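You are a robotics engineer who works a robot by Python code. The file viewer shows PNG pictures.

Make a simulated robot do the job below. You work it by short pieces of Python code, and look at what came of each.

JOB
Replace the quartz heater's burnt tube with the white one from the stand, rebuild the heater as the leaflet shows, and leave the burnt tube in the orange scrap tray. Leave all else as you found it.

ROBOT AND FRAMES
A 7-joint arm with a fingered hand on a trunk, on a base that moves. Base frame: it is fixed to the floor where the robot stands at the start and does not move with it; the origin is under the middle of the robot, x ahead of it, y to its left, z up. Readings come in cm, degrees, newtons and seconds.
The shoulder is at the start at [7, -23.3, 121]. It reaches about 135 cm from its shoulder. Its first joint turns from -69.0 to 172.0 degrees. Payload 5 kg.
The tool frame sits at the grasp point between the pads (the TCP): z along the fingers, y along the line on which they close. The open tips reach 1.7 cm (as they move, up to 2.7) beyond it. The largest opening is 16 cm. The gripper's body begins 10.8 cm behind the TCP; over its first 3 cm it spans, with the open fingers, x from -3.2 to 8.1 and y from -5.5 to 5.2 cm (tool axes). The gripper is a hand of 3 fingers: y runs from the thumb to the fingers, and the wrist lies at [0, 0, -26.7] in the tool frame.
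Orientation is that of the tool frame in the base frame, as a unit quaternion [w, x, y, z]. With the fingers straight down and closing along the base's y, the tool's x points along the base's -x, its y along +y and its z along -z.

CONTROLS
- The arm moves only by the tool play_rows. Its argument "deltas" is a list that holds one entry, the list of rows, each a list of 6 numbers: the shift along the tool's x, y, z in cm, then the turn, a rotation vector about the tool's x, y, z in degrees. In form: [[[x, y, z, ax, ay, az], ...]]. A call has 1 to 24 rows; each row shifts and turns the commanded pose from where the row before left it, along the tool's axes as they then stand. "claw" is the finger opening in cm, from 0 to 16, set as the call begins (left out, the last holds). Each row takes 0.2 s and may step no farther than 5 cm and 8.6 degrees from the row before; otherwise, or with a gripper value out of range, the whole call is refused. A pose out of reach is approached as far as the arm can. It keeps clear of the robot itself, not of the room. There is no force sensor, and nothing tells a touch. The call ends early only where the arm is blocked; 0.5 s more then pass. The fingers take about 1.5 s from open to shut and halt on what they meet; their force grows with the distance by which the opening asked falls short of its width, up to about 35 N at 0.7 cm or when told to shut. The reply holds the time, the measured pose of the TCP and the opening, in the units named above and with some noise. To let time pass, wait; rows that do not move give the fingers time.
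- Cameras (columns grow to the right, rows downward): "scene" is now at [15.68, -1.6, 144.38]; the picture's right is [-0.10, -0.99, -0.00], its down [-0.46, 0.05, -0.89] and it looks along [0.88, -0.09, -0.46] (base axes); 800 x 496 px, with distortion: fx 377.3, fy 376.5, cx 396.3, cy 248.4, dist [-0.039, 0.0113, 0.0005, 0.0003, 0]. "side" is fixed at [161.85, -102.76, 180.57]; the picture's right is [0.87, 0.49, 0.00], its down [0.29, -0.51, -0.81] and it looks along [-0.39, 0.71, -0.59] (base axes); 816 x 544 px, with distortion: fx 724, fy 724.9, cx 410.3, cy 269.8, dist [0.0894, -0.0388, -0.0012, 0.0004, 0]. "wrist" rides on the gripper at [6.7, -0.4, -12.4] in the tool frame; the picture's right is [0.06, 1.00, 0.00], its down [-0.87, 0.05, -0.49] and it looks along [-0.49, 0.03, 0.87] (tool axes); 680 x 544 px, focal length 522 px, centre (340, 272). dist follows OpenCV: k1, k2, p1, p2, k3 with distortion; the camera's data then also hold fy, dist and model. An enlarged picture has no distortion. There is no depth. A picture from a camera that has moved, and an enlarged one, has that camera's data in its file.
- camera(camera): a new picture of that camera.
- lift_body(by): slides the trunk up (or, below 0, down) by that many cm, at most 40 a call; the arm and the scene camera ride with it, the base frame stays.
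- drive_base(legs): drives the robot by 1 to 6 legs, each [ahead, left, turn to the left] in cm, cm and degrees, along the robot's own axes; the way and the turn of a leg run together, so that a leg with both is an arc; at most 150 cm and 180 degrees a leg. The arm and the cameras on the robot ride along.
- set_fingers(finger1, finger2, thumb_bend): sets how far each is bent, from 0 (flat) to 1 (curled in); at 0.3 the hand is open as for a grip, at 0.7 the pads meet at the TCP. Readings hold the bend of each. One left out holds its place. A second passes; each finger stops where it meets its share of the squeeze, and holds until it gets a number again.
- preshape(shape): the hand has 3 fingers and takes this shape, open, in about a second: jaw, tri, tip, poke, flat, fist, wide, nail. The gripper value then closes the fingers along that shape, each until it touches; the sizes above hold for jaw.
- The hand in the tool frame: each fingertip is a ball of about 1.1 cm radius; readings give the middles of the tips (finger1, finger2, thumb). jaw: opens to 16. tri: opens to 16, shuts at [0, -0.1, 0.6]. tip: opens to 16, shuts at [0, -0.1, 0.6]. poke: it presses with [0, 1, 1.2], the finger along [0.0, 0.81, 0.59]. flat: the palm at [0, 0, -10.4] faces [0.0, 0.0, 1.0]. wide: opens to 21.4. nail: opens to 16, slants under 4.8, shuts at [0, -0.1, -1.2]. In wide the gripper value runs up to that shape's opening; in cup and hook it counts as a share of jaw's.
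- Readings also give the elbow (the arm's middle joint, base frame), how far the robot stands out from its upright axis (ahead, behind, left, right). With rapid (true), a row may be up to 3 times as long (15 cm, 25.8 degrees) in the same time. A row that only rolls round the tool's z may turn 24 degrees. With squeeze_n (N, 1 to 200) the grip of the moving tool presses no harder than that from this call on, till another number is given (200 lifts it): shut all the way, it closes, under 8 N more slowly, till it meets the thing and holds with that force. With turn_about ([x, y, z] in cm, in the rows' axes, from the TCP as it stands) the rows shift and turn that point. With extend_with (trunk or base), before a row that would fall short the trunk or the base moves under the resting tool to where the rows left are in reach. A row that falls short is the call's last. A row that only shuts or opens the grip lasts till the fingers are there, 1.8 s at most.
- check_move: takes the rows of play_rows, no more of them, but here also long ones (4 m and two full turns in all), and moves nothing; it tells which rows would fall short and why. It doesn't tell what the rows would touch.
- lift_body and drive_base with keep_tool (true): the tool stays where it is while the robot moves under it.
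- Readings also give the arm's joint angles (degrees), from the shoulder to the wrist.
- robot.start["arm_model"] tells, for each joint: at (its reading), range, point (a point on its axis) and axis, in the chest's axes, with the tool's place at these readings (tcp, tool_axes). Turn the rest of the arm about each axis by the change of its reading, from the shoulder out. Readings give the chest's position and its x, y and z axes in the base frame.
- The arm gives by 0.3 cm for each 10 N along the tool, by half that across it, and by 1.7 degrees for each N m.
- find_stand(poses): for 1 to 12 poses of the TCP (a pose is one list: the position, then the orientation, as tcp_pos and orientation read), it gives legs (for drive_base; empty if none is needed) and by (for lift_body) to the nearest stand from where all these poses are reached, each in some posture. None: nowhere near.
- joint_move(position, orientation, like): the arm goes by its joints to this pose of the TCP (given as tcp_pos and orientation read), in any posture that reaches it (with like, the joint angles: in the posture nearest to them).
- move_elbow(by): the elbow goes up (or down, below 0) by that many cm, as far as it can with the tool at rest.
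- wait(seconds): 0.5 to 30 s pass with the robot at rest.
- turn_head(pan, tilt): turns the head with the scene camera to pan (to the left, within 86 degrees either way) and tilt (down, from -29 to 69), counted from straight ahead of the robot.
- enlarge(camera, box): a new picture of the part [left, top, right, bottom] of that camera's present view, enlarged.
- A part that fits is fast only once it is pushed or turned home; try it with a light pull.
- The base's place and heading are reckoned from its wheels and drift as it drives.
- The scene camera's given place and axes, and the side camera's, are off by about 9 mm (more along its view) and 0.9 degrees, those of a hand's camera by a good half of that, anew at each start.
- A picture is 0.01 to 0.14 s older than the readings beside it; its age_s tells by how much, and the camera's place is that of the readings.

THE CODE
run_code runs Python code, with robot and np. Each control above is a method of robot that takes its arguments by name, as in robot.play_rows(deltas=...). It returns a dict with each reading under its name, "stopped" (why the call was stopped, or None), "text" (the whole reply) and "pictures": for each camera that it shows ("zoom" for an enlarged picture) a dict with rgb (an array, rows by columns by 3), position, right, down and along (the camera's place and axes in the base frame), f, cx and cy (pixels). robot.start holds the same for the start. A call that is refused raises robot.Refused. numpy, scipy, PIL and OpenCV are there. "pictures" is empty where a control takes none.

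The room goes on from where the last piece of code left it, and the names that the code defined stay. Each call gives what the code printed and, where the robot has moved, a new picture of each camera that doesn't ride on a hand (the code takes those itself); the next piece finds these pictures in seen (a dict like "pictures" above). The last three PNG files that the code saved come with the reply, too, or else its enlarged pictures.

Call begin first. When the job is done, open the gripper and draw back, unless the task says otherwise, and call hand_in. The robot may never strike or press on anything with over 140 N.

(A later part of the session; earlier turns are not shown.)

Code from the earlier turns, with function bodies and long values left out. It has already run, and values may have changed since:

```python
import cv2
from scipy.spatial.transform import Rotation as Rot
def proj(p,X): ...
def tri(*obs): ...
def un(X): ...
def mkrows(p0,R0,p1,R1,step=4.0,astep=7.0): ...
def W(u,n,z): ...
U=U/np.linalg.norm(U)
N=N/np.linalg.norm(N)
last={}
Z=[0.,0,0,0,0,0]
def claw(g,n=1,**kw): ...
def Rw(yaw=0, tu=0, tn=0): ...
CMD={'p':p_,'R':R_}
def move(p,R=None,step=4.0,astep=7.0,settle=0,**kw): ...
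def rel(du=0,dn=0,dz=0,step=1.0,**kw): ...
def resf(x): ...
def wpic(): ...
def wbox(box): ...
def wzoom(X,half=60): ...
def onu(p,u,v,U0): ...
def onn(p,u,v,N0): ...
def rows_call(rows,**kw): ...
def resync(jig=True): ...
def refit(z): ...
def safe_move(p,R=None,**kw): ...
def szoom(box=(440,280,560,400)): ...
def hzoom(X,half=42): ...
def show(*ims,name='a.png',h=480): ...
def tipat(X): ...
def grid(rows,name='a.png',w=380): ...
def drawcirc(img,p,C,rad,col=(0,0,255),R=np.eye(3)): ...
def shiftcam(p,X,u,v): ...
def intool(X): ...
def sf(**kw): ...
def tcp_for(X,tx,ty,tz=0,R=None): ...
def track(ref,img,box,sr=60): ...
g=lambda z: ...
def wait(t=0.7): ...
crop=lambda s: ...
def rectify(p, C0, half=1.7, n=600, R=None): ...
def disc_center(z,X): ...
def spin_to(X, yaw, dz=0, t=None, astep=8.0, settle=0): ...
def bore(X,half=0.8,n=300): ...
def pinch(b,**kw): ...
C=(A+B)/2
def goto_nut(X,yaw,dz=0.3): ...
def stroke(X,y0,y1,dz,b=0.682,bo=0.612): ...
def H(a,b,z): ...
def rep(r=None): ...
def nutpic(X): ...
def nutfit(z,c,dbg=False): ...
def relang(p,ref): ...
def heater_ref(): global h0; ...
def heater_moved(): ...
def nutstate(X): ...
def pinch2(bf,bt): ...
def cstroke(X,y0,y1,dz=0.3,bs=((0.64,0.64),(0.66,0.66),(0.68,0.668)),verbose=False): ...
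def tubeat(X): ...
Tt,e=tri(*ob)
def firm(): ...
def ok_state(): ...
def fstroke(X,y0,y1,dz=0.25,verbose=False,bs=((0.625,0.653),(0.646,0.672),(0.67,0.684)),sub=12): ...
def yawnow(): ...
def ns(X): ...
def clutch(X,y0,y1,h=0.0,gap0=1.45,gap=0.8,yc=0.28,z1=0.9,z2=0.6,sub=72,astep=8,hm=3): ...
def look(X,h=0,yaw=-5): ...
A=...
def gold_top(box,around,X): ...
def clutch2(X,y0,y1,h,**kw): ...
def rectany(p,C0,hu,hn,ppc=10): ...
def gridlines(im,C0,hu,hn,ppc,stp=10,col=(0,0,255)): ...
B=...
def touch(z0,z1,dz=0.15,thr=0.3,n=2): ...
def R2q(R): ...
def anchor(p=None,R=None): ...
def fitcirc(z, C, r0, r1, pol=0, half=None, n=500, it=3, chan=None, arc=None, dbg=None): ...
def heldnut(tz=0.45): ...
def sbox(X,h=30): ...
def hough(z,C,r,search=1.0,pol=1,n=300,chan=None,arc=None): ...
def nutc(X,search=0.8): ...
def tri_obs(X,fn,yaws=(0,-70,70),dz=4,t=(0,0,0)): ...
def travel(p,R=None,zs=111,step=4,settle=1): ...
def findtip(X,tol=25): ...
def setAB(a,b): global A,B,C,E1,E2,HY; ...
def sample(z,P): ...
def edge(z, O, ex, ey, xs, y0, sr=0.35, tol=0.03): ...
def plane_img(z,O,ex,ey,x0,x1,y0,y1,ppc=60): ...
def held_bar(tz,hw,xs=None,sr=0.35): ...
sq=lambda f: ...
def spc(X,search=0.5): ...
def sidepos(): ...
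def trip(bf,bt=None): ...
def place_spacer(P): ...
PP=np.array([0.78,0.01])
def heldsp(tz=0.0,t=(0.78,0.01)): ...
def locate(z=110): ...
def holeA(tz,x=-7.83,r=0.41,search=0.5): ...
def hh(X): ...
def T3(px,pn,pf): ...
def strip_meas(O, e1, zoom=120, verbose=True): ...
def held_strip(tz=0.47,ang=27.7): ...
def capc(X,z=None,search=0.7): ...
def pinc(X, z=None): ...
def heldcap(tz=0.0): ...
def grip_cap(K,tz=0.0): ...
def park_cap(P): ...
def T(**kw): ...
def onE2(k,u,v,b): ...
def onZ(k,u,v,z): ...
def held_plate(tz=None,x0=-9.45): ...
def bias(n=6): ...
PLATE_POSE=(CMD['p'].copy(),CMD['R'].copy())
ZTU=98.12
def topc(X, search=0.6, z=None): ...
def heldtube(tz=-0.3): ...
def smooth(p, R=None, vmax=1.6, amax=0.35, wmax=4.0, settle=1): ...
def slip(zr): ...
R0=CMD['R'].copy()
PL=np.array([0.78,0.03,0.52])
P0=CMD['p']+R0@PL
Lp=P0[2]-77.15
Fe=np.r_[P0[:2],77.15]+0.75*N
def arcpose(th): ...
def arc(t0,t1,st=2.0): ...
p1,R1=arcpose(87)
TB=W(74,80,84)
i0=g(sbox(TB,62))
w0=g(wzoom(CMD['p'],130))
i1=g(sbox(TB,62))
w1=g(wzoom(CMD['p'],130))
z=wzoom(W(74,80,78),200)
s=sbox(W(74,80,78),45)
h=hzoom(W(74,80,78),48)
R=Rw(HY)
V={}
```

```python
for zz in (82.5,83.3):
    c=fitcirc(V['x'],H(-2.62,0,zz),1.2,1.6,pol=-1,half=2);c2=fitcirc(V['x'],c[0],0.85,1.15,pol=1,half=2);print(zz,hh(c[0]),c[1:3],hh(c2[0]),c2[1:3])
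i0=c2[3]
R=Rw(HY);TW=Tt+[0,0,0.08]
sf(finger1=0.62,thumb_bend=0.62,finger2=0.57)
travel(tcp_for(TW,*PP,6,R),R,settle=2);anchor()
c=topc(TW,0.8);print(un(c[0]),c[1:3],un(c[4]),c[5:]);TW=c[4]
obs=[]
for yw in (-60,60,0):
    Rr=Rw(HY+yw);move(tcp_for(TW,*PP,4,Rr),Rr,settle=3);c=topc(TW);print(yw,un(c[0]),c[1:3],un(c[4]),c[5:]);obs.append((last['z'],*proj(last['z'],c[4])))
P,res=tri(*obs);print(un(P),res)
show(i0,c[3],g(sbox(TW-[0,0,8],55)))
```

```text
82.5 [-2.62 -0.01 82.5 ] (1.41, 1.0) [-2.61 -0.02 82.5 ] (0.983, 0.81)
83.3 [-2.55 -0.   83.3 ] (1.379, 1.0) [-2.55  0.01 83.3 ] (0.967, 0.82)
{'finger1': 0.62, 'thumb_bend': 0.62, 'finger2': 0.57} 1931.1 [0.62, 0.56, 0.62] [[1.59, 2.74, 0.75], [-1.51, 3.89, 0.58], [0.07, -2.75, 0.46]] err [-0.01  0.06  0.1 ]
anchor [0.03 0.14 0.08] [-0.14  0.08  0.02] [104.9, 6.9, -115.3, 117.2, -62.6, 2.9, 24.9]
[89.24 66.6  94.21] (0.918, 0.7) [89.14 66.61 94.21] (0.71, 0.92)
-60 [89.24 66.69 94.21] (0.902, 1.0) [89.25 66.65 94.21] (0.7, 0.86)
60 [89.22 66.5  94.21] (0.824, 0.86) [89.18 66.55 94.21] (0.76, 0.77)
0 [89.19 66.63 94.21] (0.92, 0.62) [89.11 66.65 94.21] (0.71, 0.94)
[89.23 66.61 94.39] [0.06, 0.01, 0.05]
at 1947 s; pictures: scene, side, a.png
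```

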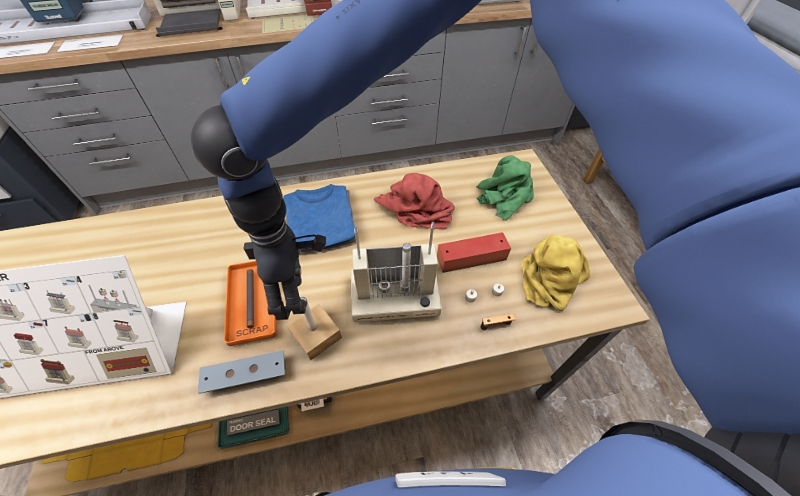

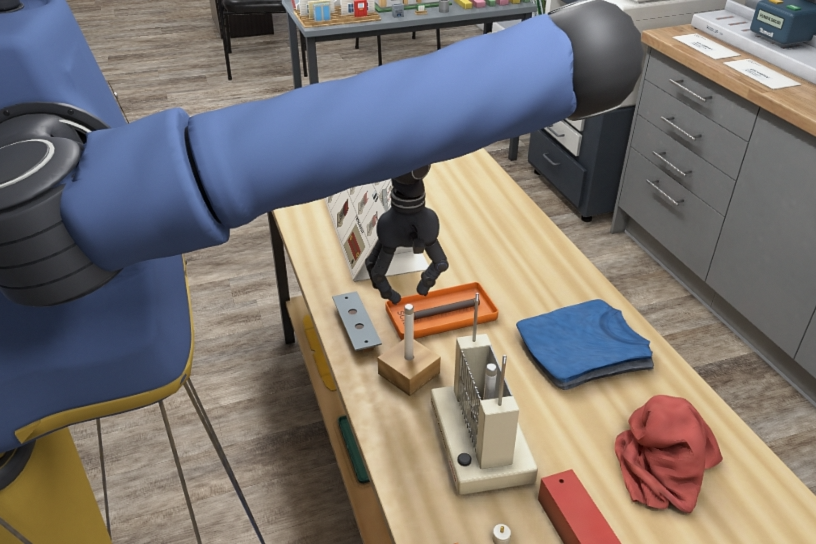

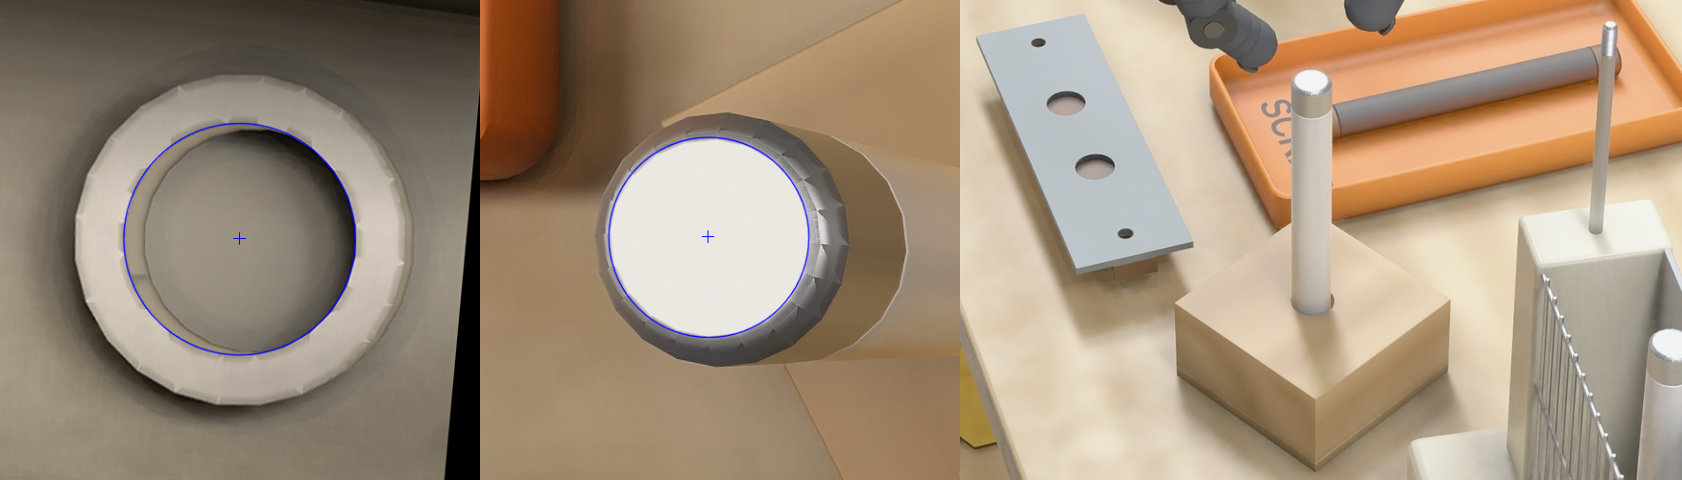

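```python
TW=W(89.21,66.62,94.33);R=Rw(HY);tzT=-0.9
move(tcp_for(TW,*PP,tzT,R),R,step=0.8,settle=3);c=heldtube(tzT)
d=intool(c[4])[:2]+[0.03,0]-PP;print(d)
if 0.05<np.abs(d).max()<0.3: move(CMD['p']+R[:,:2]@d*0.8,settle=2);c=heldtube(tzT)
i0=c[3]
for bb in (0.655,0.668,0.679):
    sf(finger1=bb,thumb_bend=bb)
c=heldtube(tzT);i1=c[3]
rel(dz=1.0,step=0.15,settle=2);rep();c=heldtube(tzT);wait(3);c=heldtube(tzT);rep()
show(i0,i1,c[3],g(sbox(TW-[0,0,5],55)))
```

```text
tube in tool [ 0.66  0.06 -0.9 ] (0.804, 1.0) [ 0.76 -0.04 -0.9 ] (0.701, 0.95)
[ 0.01 -0.05]
{'finger1': 0.655, 'thumb_bend': 0.655} 1949.3 [0.65, 0.56, 0.65] [[1.48, 2.11, 0.66], [-1.51, 3.89, 0.58], [-0.05, -2.16, 0.46]] err [-0.04 -0.01 -0.03]
{'finger1': 0.668, 'thumb_bend': 0.668} 1950.2 [0.66, 0.56, 0.66] [[1.55, 1.89, 0.62], [-1.51, 3.89, 0.58], [0.01, -2.0, 0.55]] err [-0.04 -0.01 -0.03]
{'finger1': 0.679, 'thumb_bend': 0.679} 1951.5 [0.67, 0.56, 0.67] [[1.48, 1.62, 0.7], [-1.51, 3.89, 0.58], [-0.05, -1.74, 0.47]] err [-0.04 -0.01 -0.02]
tube in tool [ 0.73  0.09 -0.9 ] (0.822, 0.88) [ 0.76 -0.01 -0.9 ] (0.699, 0.92)
1953.4 z 94.43 [0.67, 0.56, 0.66] 2.26 [[1.48, 1.56, 0.68], [-1.51, 3.89, 0.58], [0.05, -1.78, 0.42]] [-0.01  0.21  0.02] [-0.08 -0.14  0.02]
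tube in tool [ 0.63  0.02 -0.9 ] (0.806, 1.0) [ 0.73 -0.07 -0.9 ] (0.705, 0.94)
tube in tool [ 0.63  0.02 -0.9 ] (0.805, 1.0) [ 0.74 -0.07 -0.9 ] (0.703, 0.95)
1956.4 z 94.43 [0.67, 0.56, 0.66] 2.26 [[1.48, 1.56, 0.68], [-1.51, 3.89, 0.58], [0.05, -1.78, 0.42]] [-0.    0.2   0.01] [-0.08 -0.14  0.02]
at 1956 s; pictures: scene, side, a.png
```

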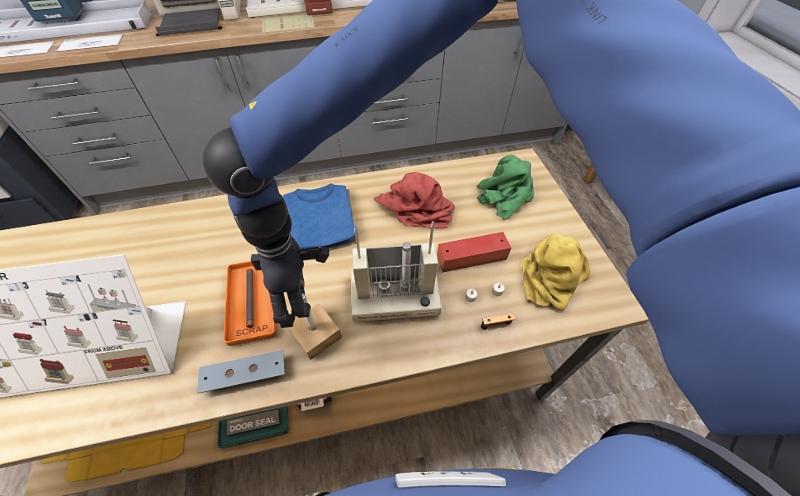

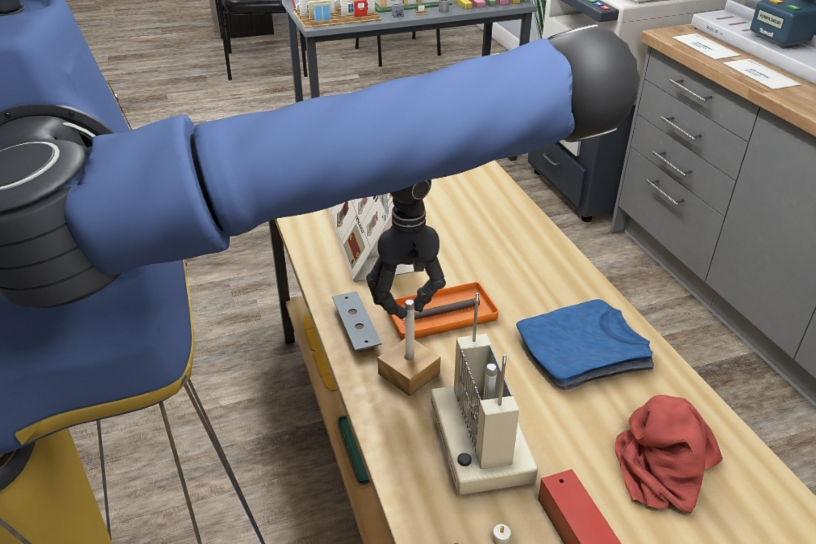

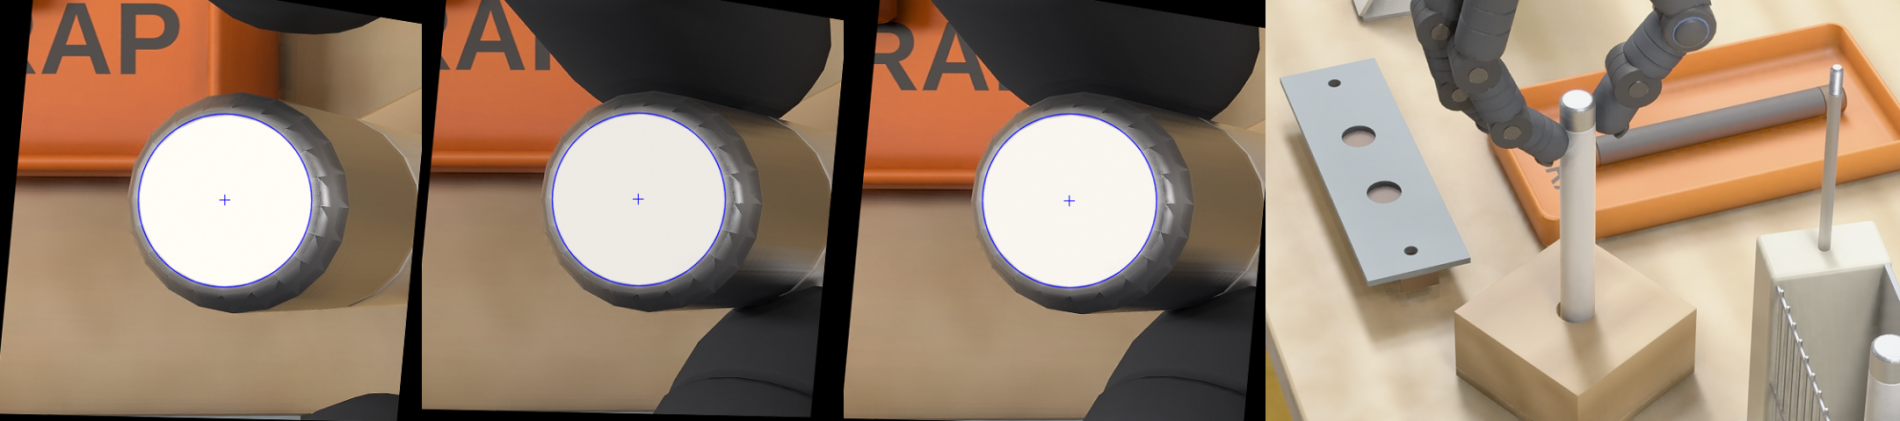

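```python
rel(dn=-0.1,settle=1)
X=CMD['p']+CMD['R']@np.array([0.76,-0.03,tzT]);zr=wzoom(X,60)
def slipw(zr):
    X=CMD['p']+CMD['R']@np.array([0.76,-0.03,tzT]);z=wzoom(X,60);return track(zr,z,(200,120,480,400),50)
rows_call([[0,0,-1.6,0,0,0],[0,0,1.6,0,0,0]]*2+[Z,Z]);print('after jog',slipw(zr))
smooth(CMD['p']+[0,0,7],vmax=0.6,settle=3);print('out',slipw(zr));c=heldtube(tzT);rep()
LT=16.83
def footpic():
    X=CMD['p']+CMD['R']@np.array([0.76,-0.03,tzT+LT]);return wzoom(X,50),X
z,X=footpic();im=g(z)
drawcirc(im,z,X+[0,0,0.25],0.9,(0,0,255))
show(im,g(sbox(CMD['p']-[0,0,9],62)),g(hzoom(CMD['p']-[0,0,9],50)),h=560)
```

```text
after jog (-1, 1, 1.0)
out (11, -2, 0.99)
tube in tool [ 0.64  0.08 -0.9 ] (0.805, 0.94) [ 0.75 -0.01 -0.9 ] (0.705, 0.9)
1962.8 z 101.43 [0.67, 0.56, 0.66] 2.26 [[1.55, 1.65, 0.7], [-1.51, 3.89, 0.58], [0.05, -1.78, 0.42]] [-0.14  0.18  0.07] [-0.08 -0.14  0.02]
at 1963 s; pictures: scene, side, a.png
```

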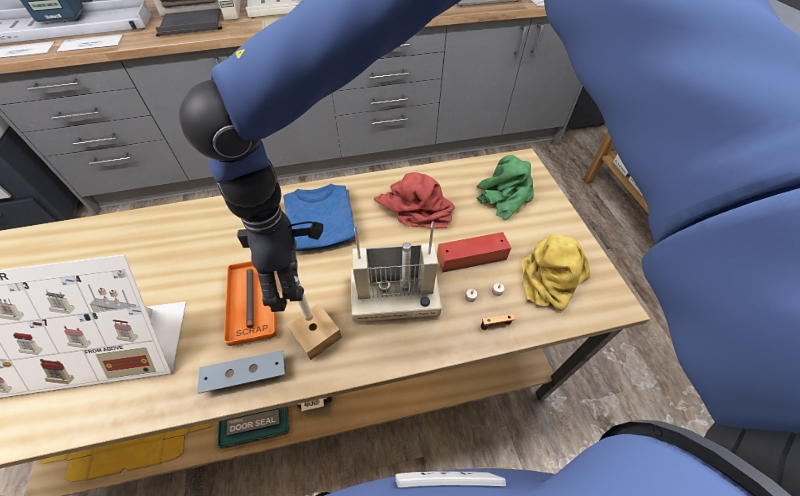

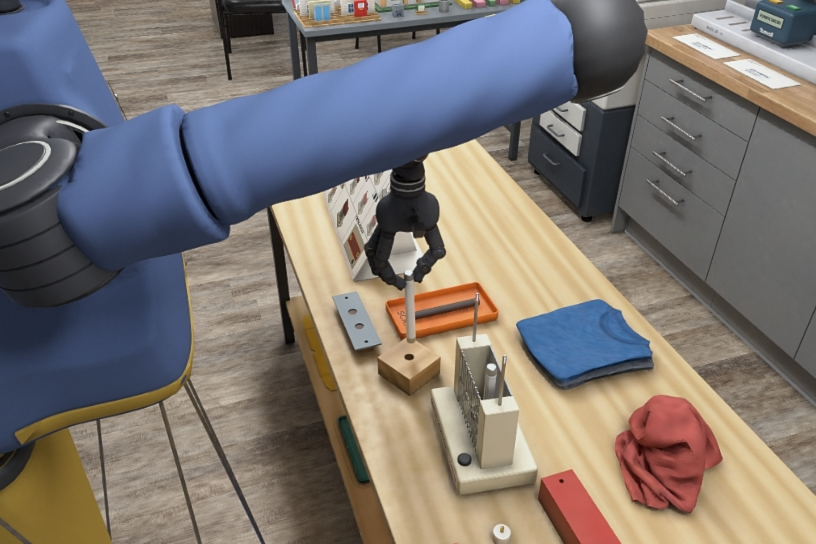

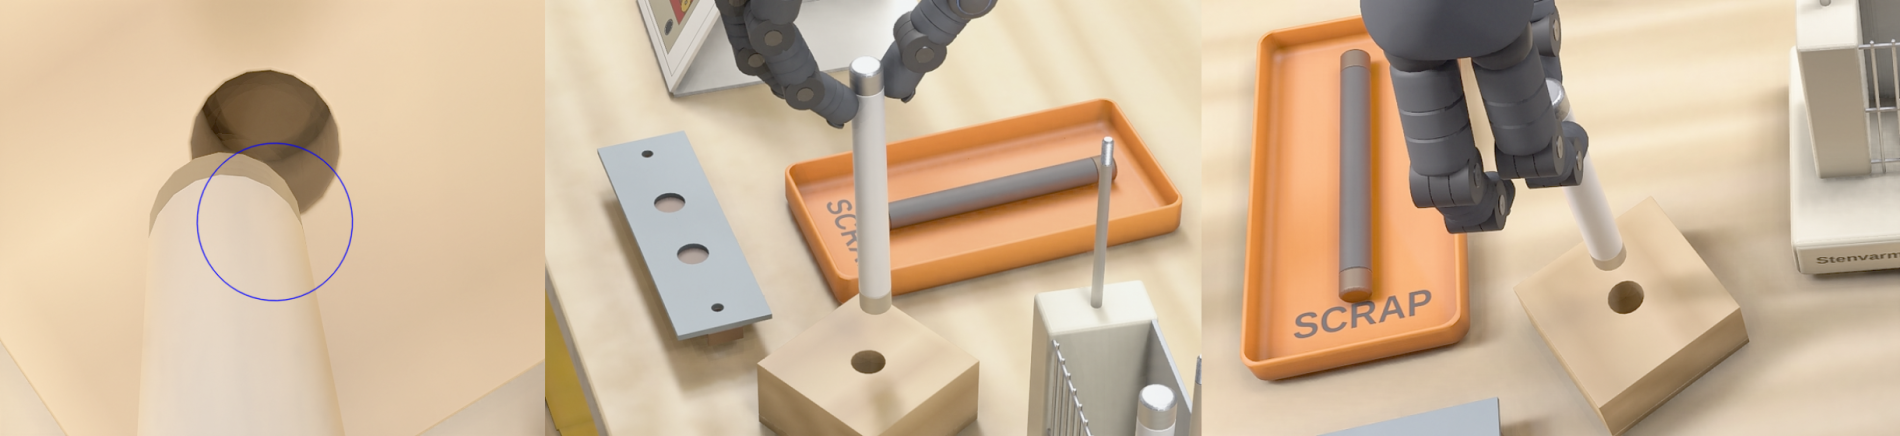

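```python
FT=np.array([0.66,-0.6,tzT+LT-0.25]);TT=np.array([0.77,-0.01,tzT])
def foot(search=0.5):
    global FT
    X=CMD['p']+CMD['R']@FT;z=wzoom(X,40);last['z']=z
    d=un(z['position']-X);a0=np.degrees(np.arctan2(d[1],d[0]));arc=a0+np.arange(-72,73,2.)
    c=hough(z,X,0.89,search,0,chan=lambda f:np.sqrt(f[...,2]+5),arc=arc)
    # refine with the radius held
    im=rectify(z,c,1.6,480);s=479/3.2;f=cv2.GaussianBlur(im.astype(np.float32),(0,0),1.5);th=np.radians(arc);rr=np.arange(0.77,1.01,0.004)
    P=cv2.remap(f,(239.5+np.outer(np.cos(th),rr)*s).astype(np.float32),(239.5-np.outer(np.sin(th),rr)*s).astype(np.float32),cv2.INTER_LINEAR)
    re=rr[np.linalg.norm(np.gradient(P,axis=1),axis=2).argmax(1)]-0.89;M=np.stack([np.cos(th),np.sin(th)],1);ok=np.abs(re)<0.08
    for k in range(3): co=np.linalg.lstsq(M[ok],re[ok],rcond=None)[0];ok=np.abs(M@co-re)<0.035
    c=c+co[0]*U+co[1]*N;FT=intool(c);im=im.copy();cv2.circle(im,(int(239.5+co[0]*s),int(239.5-co[1]*s)),int(0.89*s),(0,0,255),1,cv2.LINE_AA)
    ax=CMD['R']@(FT-TT);print('foot in tool',FT,'fit %.2f'%ok.mean(),'lean',hh(C+ax)[:2],'at',hh(c));return c,im
f,i0=foot()
smooth(np.r_[CMD['p'][:2],113.5],vmax=1.2)
p=tcp_for(H(-2.62,0,0),*PP,0)
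smooth(np.r_[(p-7*E2)[:2],113.5],vmax=1.3);print(slipw(zr))
smooth(np.r_[p[:2],113.5],vmax=1.0,settle=3);print(slipw(zr));f,i1=foot()
def plumb(target,zfoot):
    ax=CMD['R']@(FT-TT);ax/=np.linalg.norm(ax);rv=np.cross(ax,[0,0,-1.]);R=Rot.from_rotvec(rv).as_matrix()@CMD['R']
    smooth(np.r_[target[:2],zfoot]-R@FT,R,vmax=0.8,wmax=0.6,settle=3)
SK=H(-2.62,0,0);plumb(SK,96.5);f,i2=foot();heldtube(tzT)
show(i0,i1,i2,g(wzoom(H(-2.62,0,88),70)))
```

```text
foot in tool [ 0.64 -0.59 15.68] fit 0.99 lean [-0.13  0.58] at [-20.14  -8.97  85.75]
(10, -5, 0.95)
(12, -5, 0.96)
foot in tool [ 0.29 -0.55 15.68] fit 0.95 lean [-0.48  0.54] at [-3.11  0.56 97.82]
foot in tool [ 0.26 -0.6  15.68] fit 1.00 lean [-0.03  0.06] at [-2.65  0.06 96.5 ]
tube in tool [ 0.7   0.11 -0.9 ] (0.811, 0.97) [ 0.76  0.01 -0.9 ] (0.702, 0.94)
at 1976 s; pictures: scene, side, a.png
```

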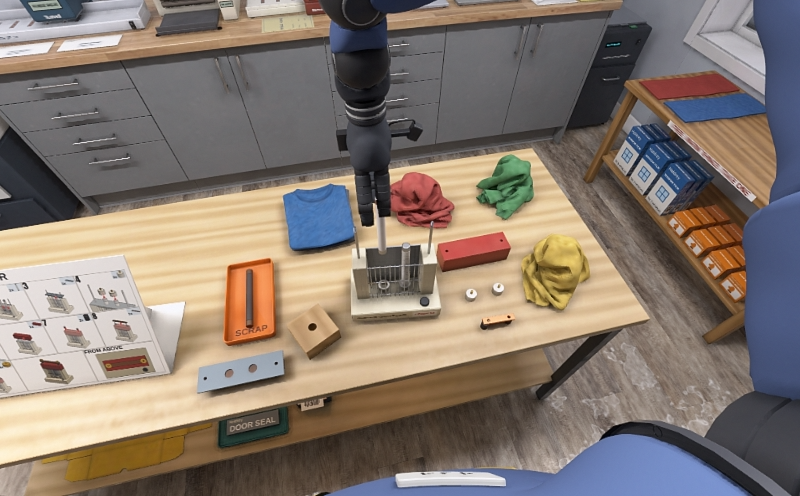

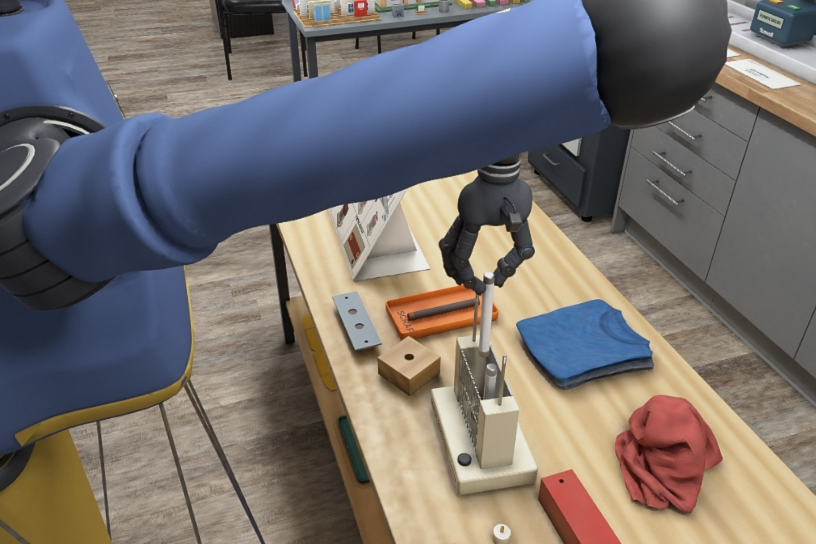

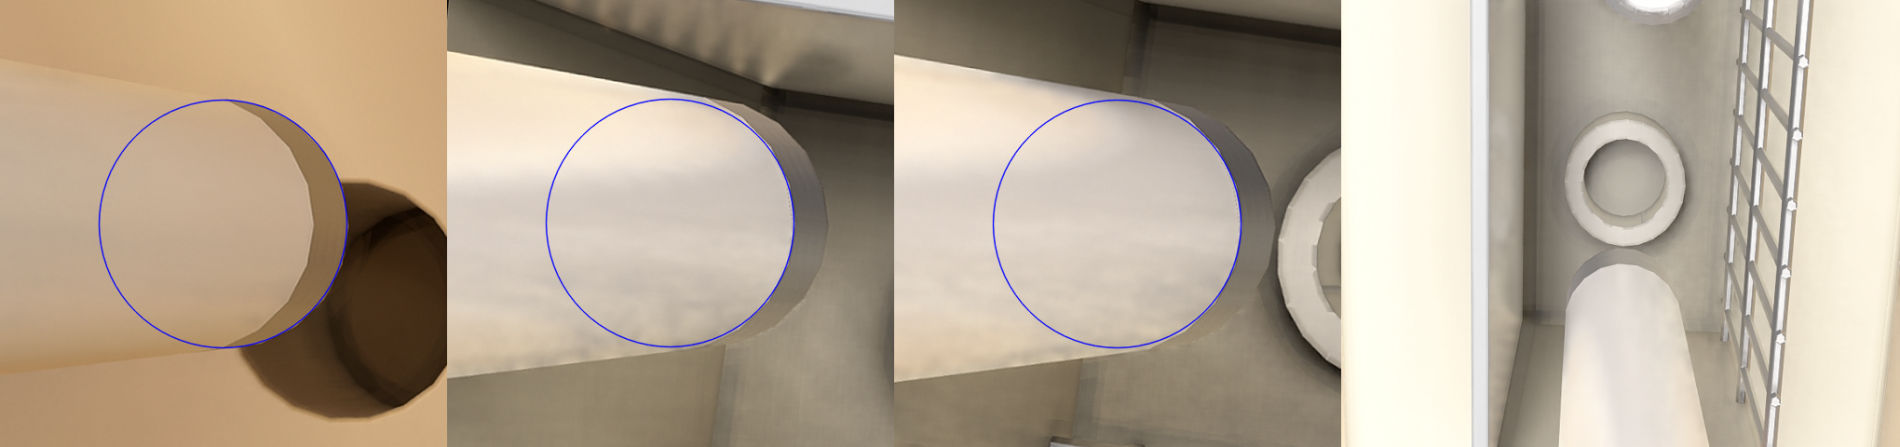

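```python
FB=TT+(np.array([0.52,-0.6,tzT+LT-0.25])-TT)*(LT-1.42)/(LT-0.25)
def foot(search=0.3):
    global FT,FB
    X=CMD['p']+CMD['R']@FB;z=wzoom(X,40);last['z']=z
    d=un(z['position']-X);a0=np.degrees(np.arctan2(d[1],d[0]));arc=a0+np.arange(-66,67,2.)
    c=hough(z,X,0.88,search,-1,arc=arc)
    im=rectify(z,c,1.6,480);s=479/3.2;f=cv2.GaussianBlur(im.astype(np.float32).sum(2),(0,0),1.5);th=np.radians(arc);rr=np.arange(0.78,0.98,0.004)
    P=cv2.remap(f,(239.5+np.outer(np.cos(th),rr)*s).astype(np.float32),(239.5-np.outer(np.sin(th),rr)*s).astype(np.float32),cv2.INTER_LINEAR)
    re=rr[np.gradient(P,axis=1).argmin(1)]-0.885;M=np.stack([np.cos(th),np.sin(th)],1);ok=np.abs(re)<0.08
    for k in range(3): co=np.linalg.lstsq(M[ok],re[ok],rcond=None)[0];ok=np.abs(M@co-re)<0.035
    c=c+co[0]*U+co[1]*N;FB=intool(c);FT=TT+(FB-TT)*LT/(LT-1.42);im=im.copy();cv2.circle(im,(int(239.5+co[0]*s),int(239.5-co[1]*s)),int(0.885*s),(0,0,255),1,cv2.LINE_AA)
    ax=CMD['R']@(FT-TT);F=CMD['p']+CMD['R']@FT;print('foot in tool',FT,'fit %.2f'%ok.mean(),'lean',hh(C+ax)[:2],'at',hh(F));return F,im
def sock():
    X=np.r_[SK[:2],82.8];z=wzoom(X,45);last['z']=z;d=un(z['position']-X);a0=np.degrees(np.arctan2(d[1],d[0]));arc=a0+np.arange(-125,126,3.)
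    c=fitcirc(z,X,1.25,1.6,pol=-1,half=2,arc=arc);print('socket',hh(c[0]),c[1:3]);return c
f,i0=foot();plumb(SK,96.3);f,i0=foot();c=sock()
plumb(SK,88);f,i1=foot();c=sock();SK=c[0]
plumb(SK,84.0);f,i2=foot();c=sock()
show(i0,i2,c[3],g(hzoom(H(-2.62,0,84),18)))
```

```text
foot in tool [ 0.5  -0.64 15.93] fit 1.00 lean [0.21 0.08] at [-2.41  0.08 96.25]
foot in tool [ 0.59 -0.69 15.93] fit 1.00 lean [0.1  0.05] at [-2.52  0.05 96.3 ]
socket [-2.62 -0.03 82.8 ] (1.398, 1.0)
foot in tool [ 0.61 -0.69 15.93] fit 0.93 lean [ 0.01 -0.  ] at [-2.61 -0.   88.  ]
socket [-2.57 -0.   82.8 ] (1.399, 0.98)
foot in tool [ 0.88 -0.75 15.93] fit 1.00 lean [0.28 0.06] at [-2.3   0.05 84.  ]
socket [-2.68 -0.05 82.8 ] (1.396, 0.82)
at 1984 s; pictures: scene, side, a.png
```

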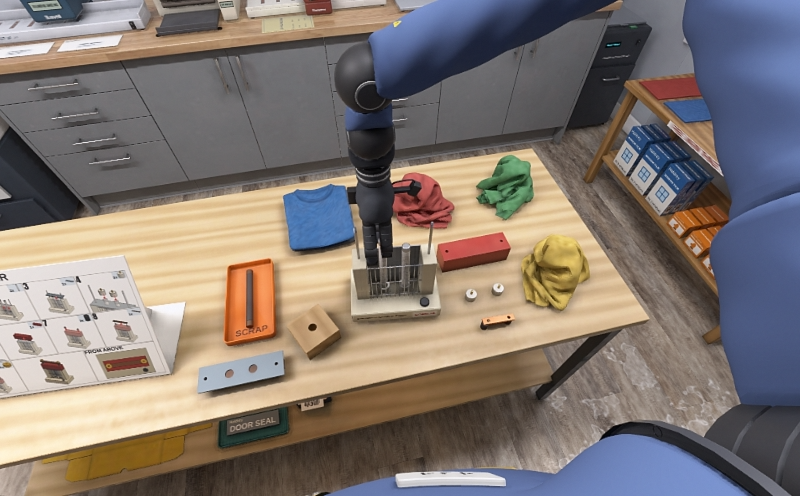

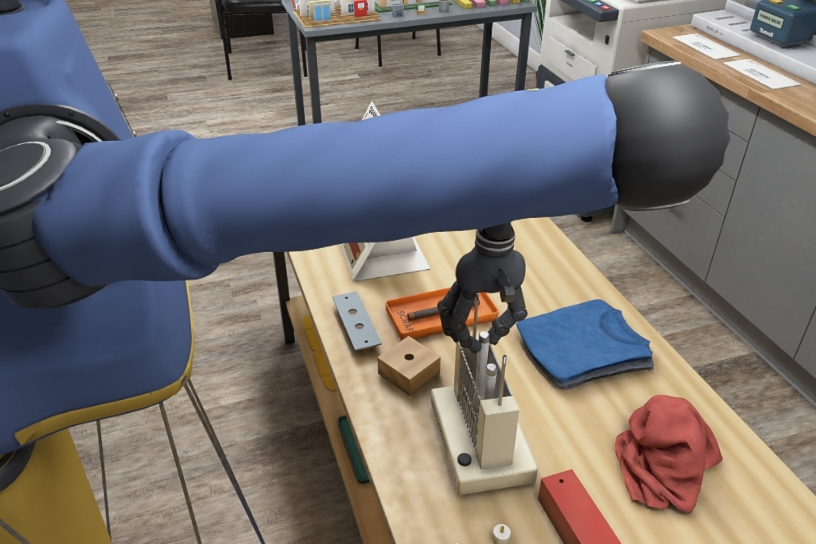

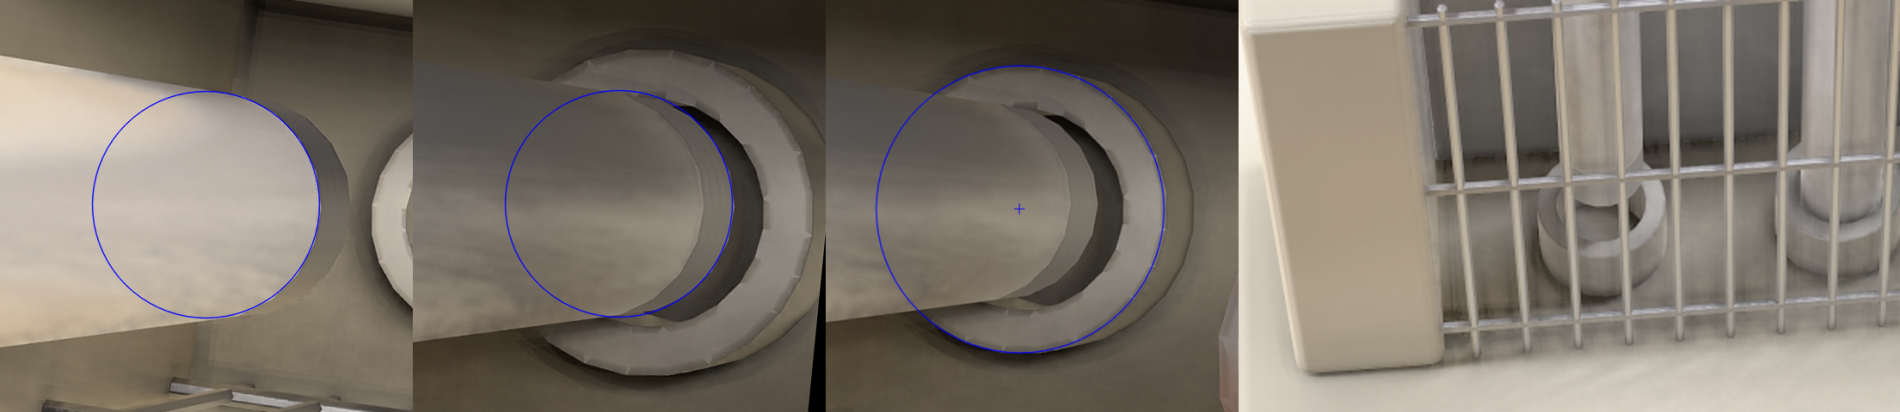

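```python
move(CMD['p']-0.11*E1-0.09*E2,settle=2);i0=g(wzoom(np.r_[SK[:2],82.8],45));heater_ref()
X=CMD['p']+CMD['R']@np.array([0.76,-0.03,tzT]);zr=wzoom(X,60);z0=CMD['p'][2];out=[]
for d in list(np.arange(0.4,2.3,0.3))+list(np.arange(2.4,3.05,0.1)):
    move(np.r_[CMD['p'][:2],z0-d],settle=1);t=slipw(zr);out.append((round(float(84-d),2),int(t[0]),int(t[1])))
    if t[1]>6: break
print(out);rep();print(heater_moved());c=heldtube(tzT);print('top at',hh(c[4]))
show(i0,g(wzoom(np.r_[SK[:2],82.8],45)),g(hzoom(H(0,0,90),45)))
```

```text
[(83.6, -2, -3), (83.3, -1, -1), (83.0, -2, -3), (82.7, -1, 0), (82.4, 0, 1), (82.1, -1, -1), (81.8, 0, 0), (81.6, -1, -1), (81.5, -1, 0), (81.4, -1, -1), (81.3, 1, 0), (81.2, 3, 6), (81.1, 2, 11)]
1991.8 z 97.04 [0.67, 0.56, 0.66] 2.21 [[1.55, 1.65, 0.7], [-1.51, 3.89, 0.58], [0.05, -1.78, 0.42]] [-0.19  0.06  0.14] [ 0.04 -0.01 -0.  ]
0
tube in tool [ 0.62 -0.04 -0.9 ] (0.824, 0.97) [ 0.69  0.04 -0.9 ] (0.7, 0.98)
top at [-2.76 -0.15 97.94]
at 1992 s; pictures: scene, side, a.png
```

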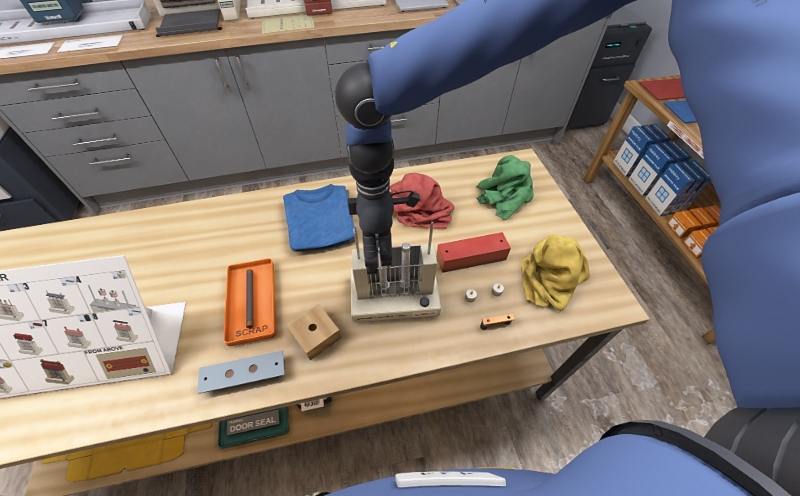

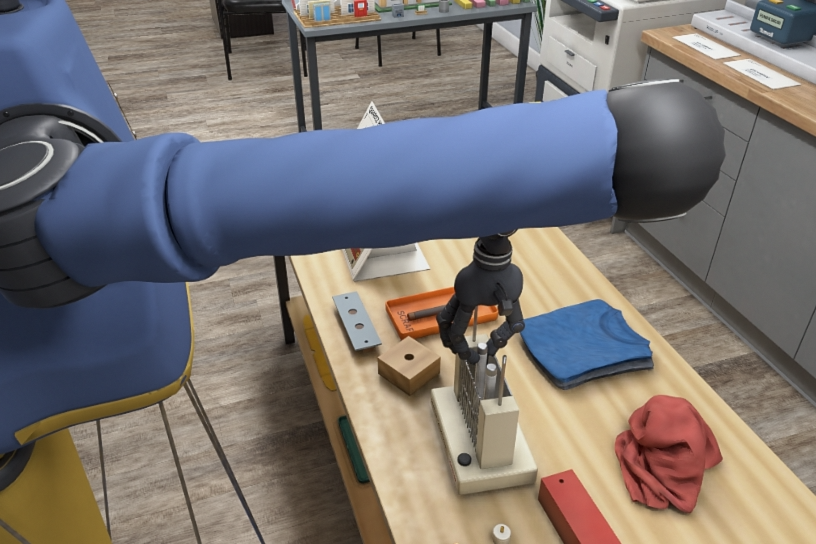

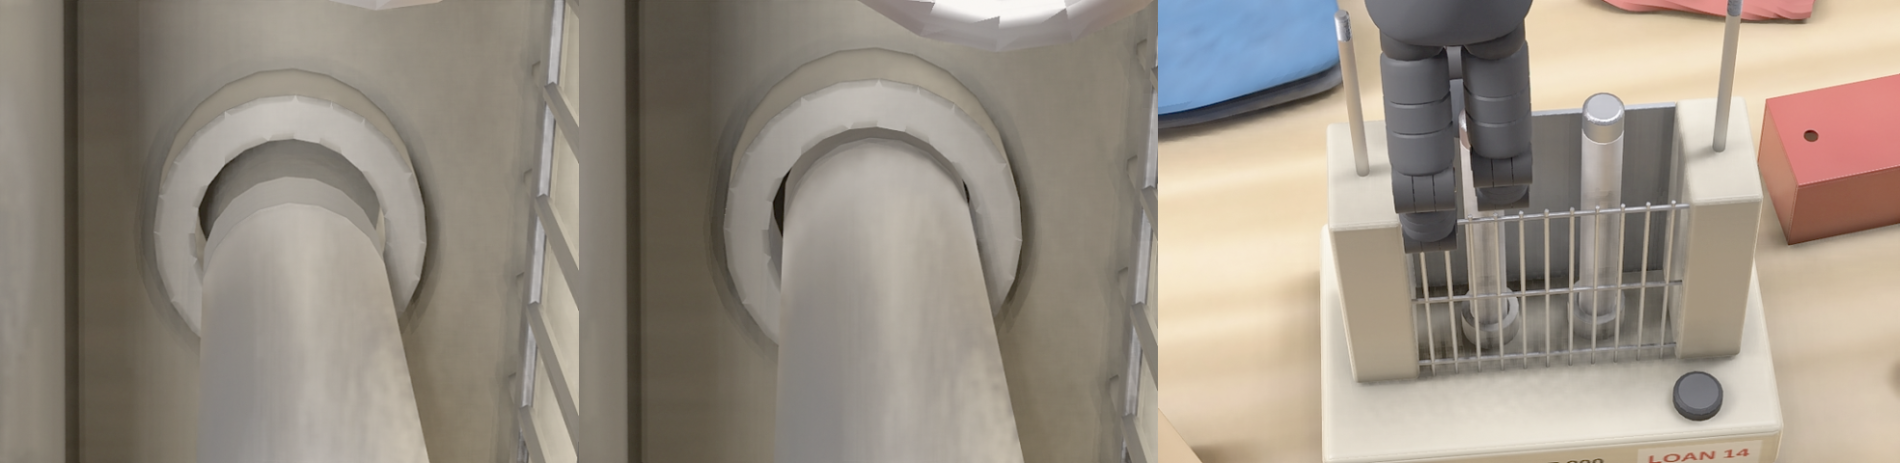

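```python
rel(dz=0.1,settle=1)
for bb in (0.672,0.665,0.655,0.63): pinch(bb)
rel(dz=3,step=0.5);R=Rw(HY);smooth(H(4.3,0,110),R,vmax=3);claw(8,4);anchor();locate()
obs={-1:[],1:[]};ims=[]
for a,b,yw in ((0,2,85),(0,-2,-85),(0,0,0)):
    move(H(a,b,108.5),Rw(HY+yw),settle=3)
    for s in (-1,1):
        c=topc(H(2.62*s,-0.05,ZTU));obs[s].append((last['z'],*proj(last['z'],c[4])));print(s,hh(c[4]),c[5:])
for s in obs:
    P,res=tri(*obs[s]);print(hh(P),res)
show(g(wzoom(H(0,0,90),150)),g(sbox(H(0,0,92),55)),g(hzoom(H(0,0,90),45)))
```

```text
anchor [-0.14  0.07  0.12] [-0.11 -0.03 -0.08] [115.6, 35.7, -119.0, 125.0, -67.7, 9.2, 3.0]
A [102.71  74.31 105.46] B [118.1   72.1  105.46] yaw -8.17 len 15.55
-1 [-2.71 -0.16 98.12] (0.767, 0.79)
1 [ 2.53 -0.02 98.12] (0.722, 0.73)
-1 [-2.65 -0.03 98.12] (0.744, 0.78)
1 [ 2.65  0.01 98.12] (0.727, 0.87)
-1 [-2.74 -0.13 98.12] (0.704, 0.87)
1 [ 2.5  -0.1  98.12] (0.714, 0.68)
[-2.66 -0.1  98.28] [0.03, 0.03, 0.02]
[ 2.56 -0.04 98.2 ] [0.06, 0.08, 0.07]
at 2018 s; pictures: scene, side, a.png
```

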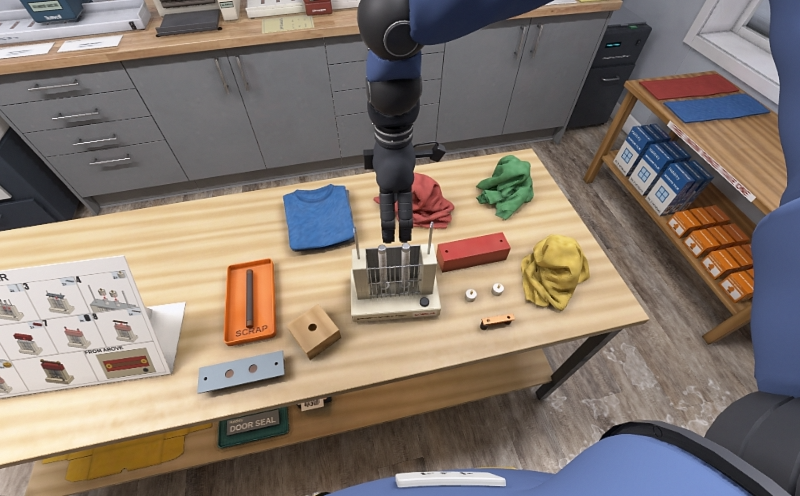

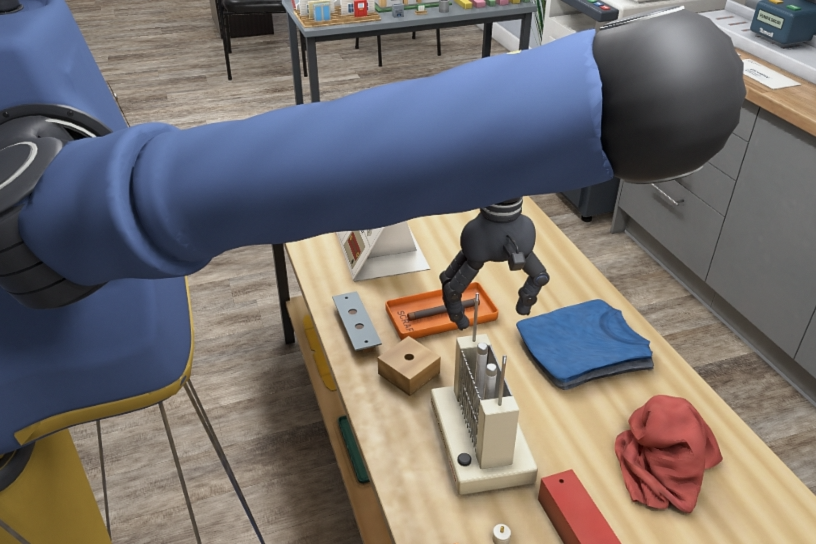

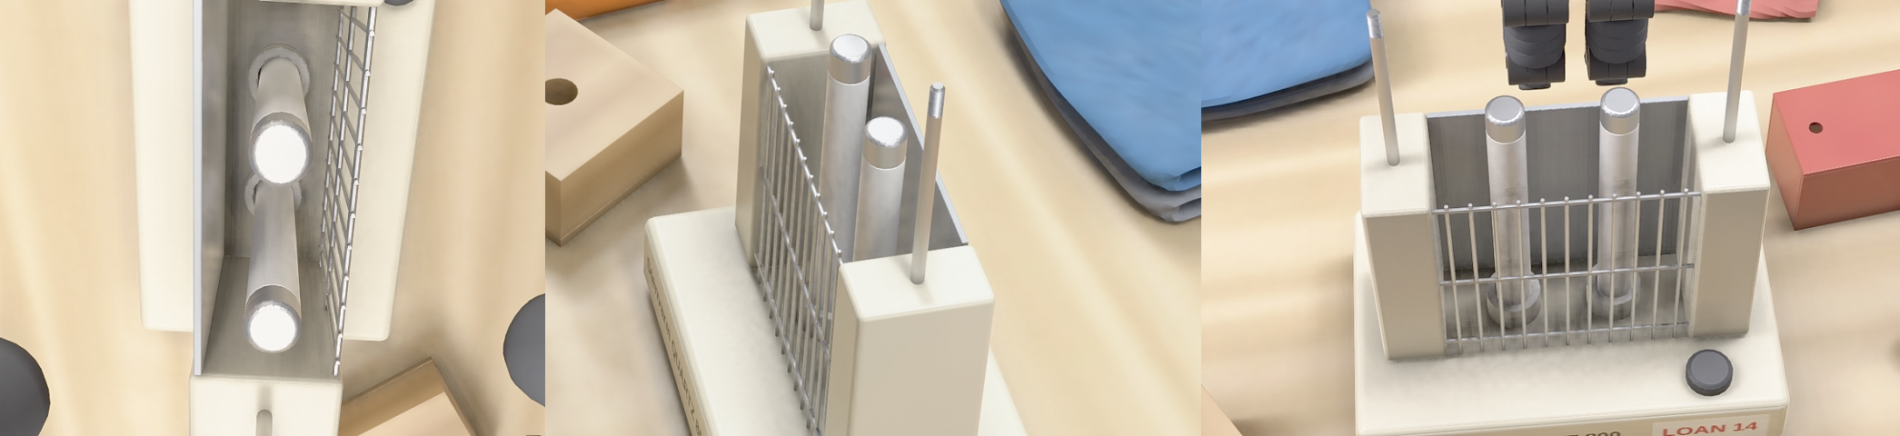

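```python
p,R=PLATE_POSE;travel(p+[0,0,4],R,settle=2);claw(7.2,2);anchor()
ZPP=79.65
xsP=np.r_[np.arange(-7,-4.5,0.2),np.arange(3.5,6,0.15)]
held_plate(CMD['p'][2]-ZPP,-9.35)
def rodpic(camn,X):
    P=X-[0,0,3.5];return sbox(P,45) if camn=='side' else hzoom(P,42)
def rodline(z,X,z0,z1,sr=1.6):
    # the rod's middle in picture z as an offset (cm, across the view) = a + b*(height - tip height)
    d=X-z['position'];d[2]=0;d/=np.linalg.norm(d);e=np.cross(d,[0,0,1.]);hs=np.arange(z0,z1,0.1);ys=np.arange(-sr,sr,0.01)
    im,ins=sample(z,np.r_[X[:2],0]+hs[:,None,None]*np.array([0,0,1.])+ys[None,:,None]*e)
    D=np.linalg.norm(np.gradient(cv2.GaussianBlur(im,(0,0),1.5),axis=1),axis=2);D=np.minimum(D,np.percentile(D,93));best=None
    for b in np.arange(-0.05,0.0501,0.002):
        sh=np.round(b*(hs-X[2])/0.01).astype(int);S=np.mean([np.roll(D[i],-sh[i]) for i in range(len(hs))],0)
        for w in (57,58,59,60,61):
            sc=np.minimum(S[:-w],S[w:])+0.3*(S[:-w]+S[w:]);j=sc.argmax()
            if best is None or sc[j]>best[0]: best=(sc[j],ys[j]+w*0.005,b,w)
    return best[1],best[2],e
def drawrod(im,z,X,L,z0=96,z1=112):
    a,b,e=L
    for o,col in ((0,(0,0,255)),(0.3,(0,255,0)),(-0.3,(0,255,0))):
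        P=np.array([np.r_[X[:2],h]+e*(a+o+b*(h-X[2])) for h in (z0,z1 if o==0 else X[2])]);cv2.polylines(im,[(proj(z,P)*16).astype(np.int32)],False,col,1,cv2.LINE_AA,4)
ims=[];SL={}
for nm,X in (('A',A),('B',B)):
    z=rodpic('side',X);L=rodline(z,X,96.5,105);SL[nm]=(X.copy(),L);print(L[:2]);im=g(z);drawrod(im,z,X,L);ims.append(im)
show(*ims,h=600)
```

```text
anchor [-0.05  0.04  0.02] [0.02 0.26 0.08] [91.8, -12.8, -120.5, 101.4, -59.2, -4.4, 21.4]
edges (2.959, 0.04, 1.0) (-2.859, -0.03, 1.0) mid 0.050 yaw 0.01 width 5.818
   left end (-9.432, -0.05, 1.0)
(np.float64(-0.7249999999999995), np.float64(0.01000000000000005))
(np.float64(-0.7099999999999995), np.float64(0.0020000000000000434))
at 2028 s; pictures: scene, side, a.png
```

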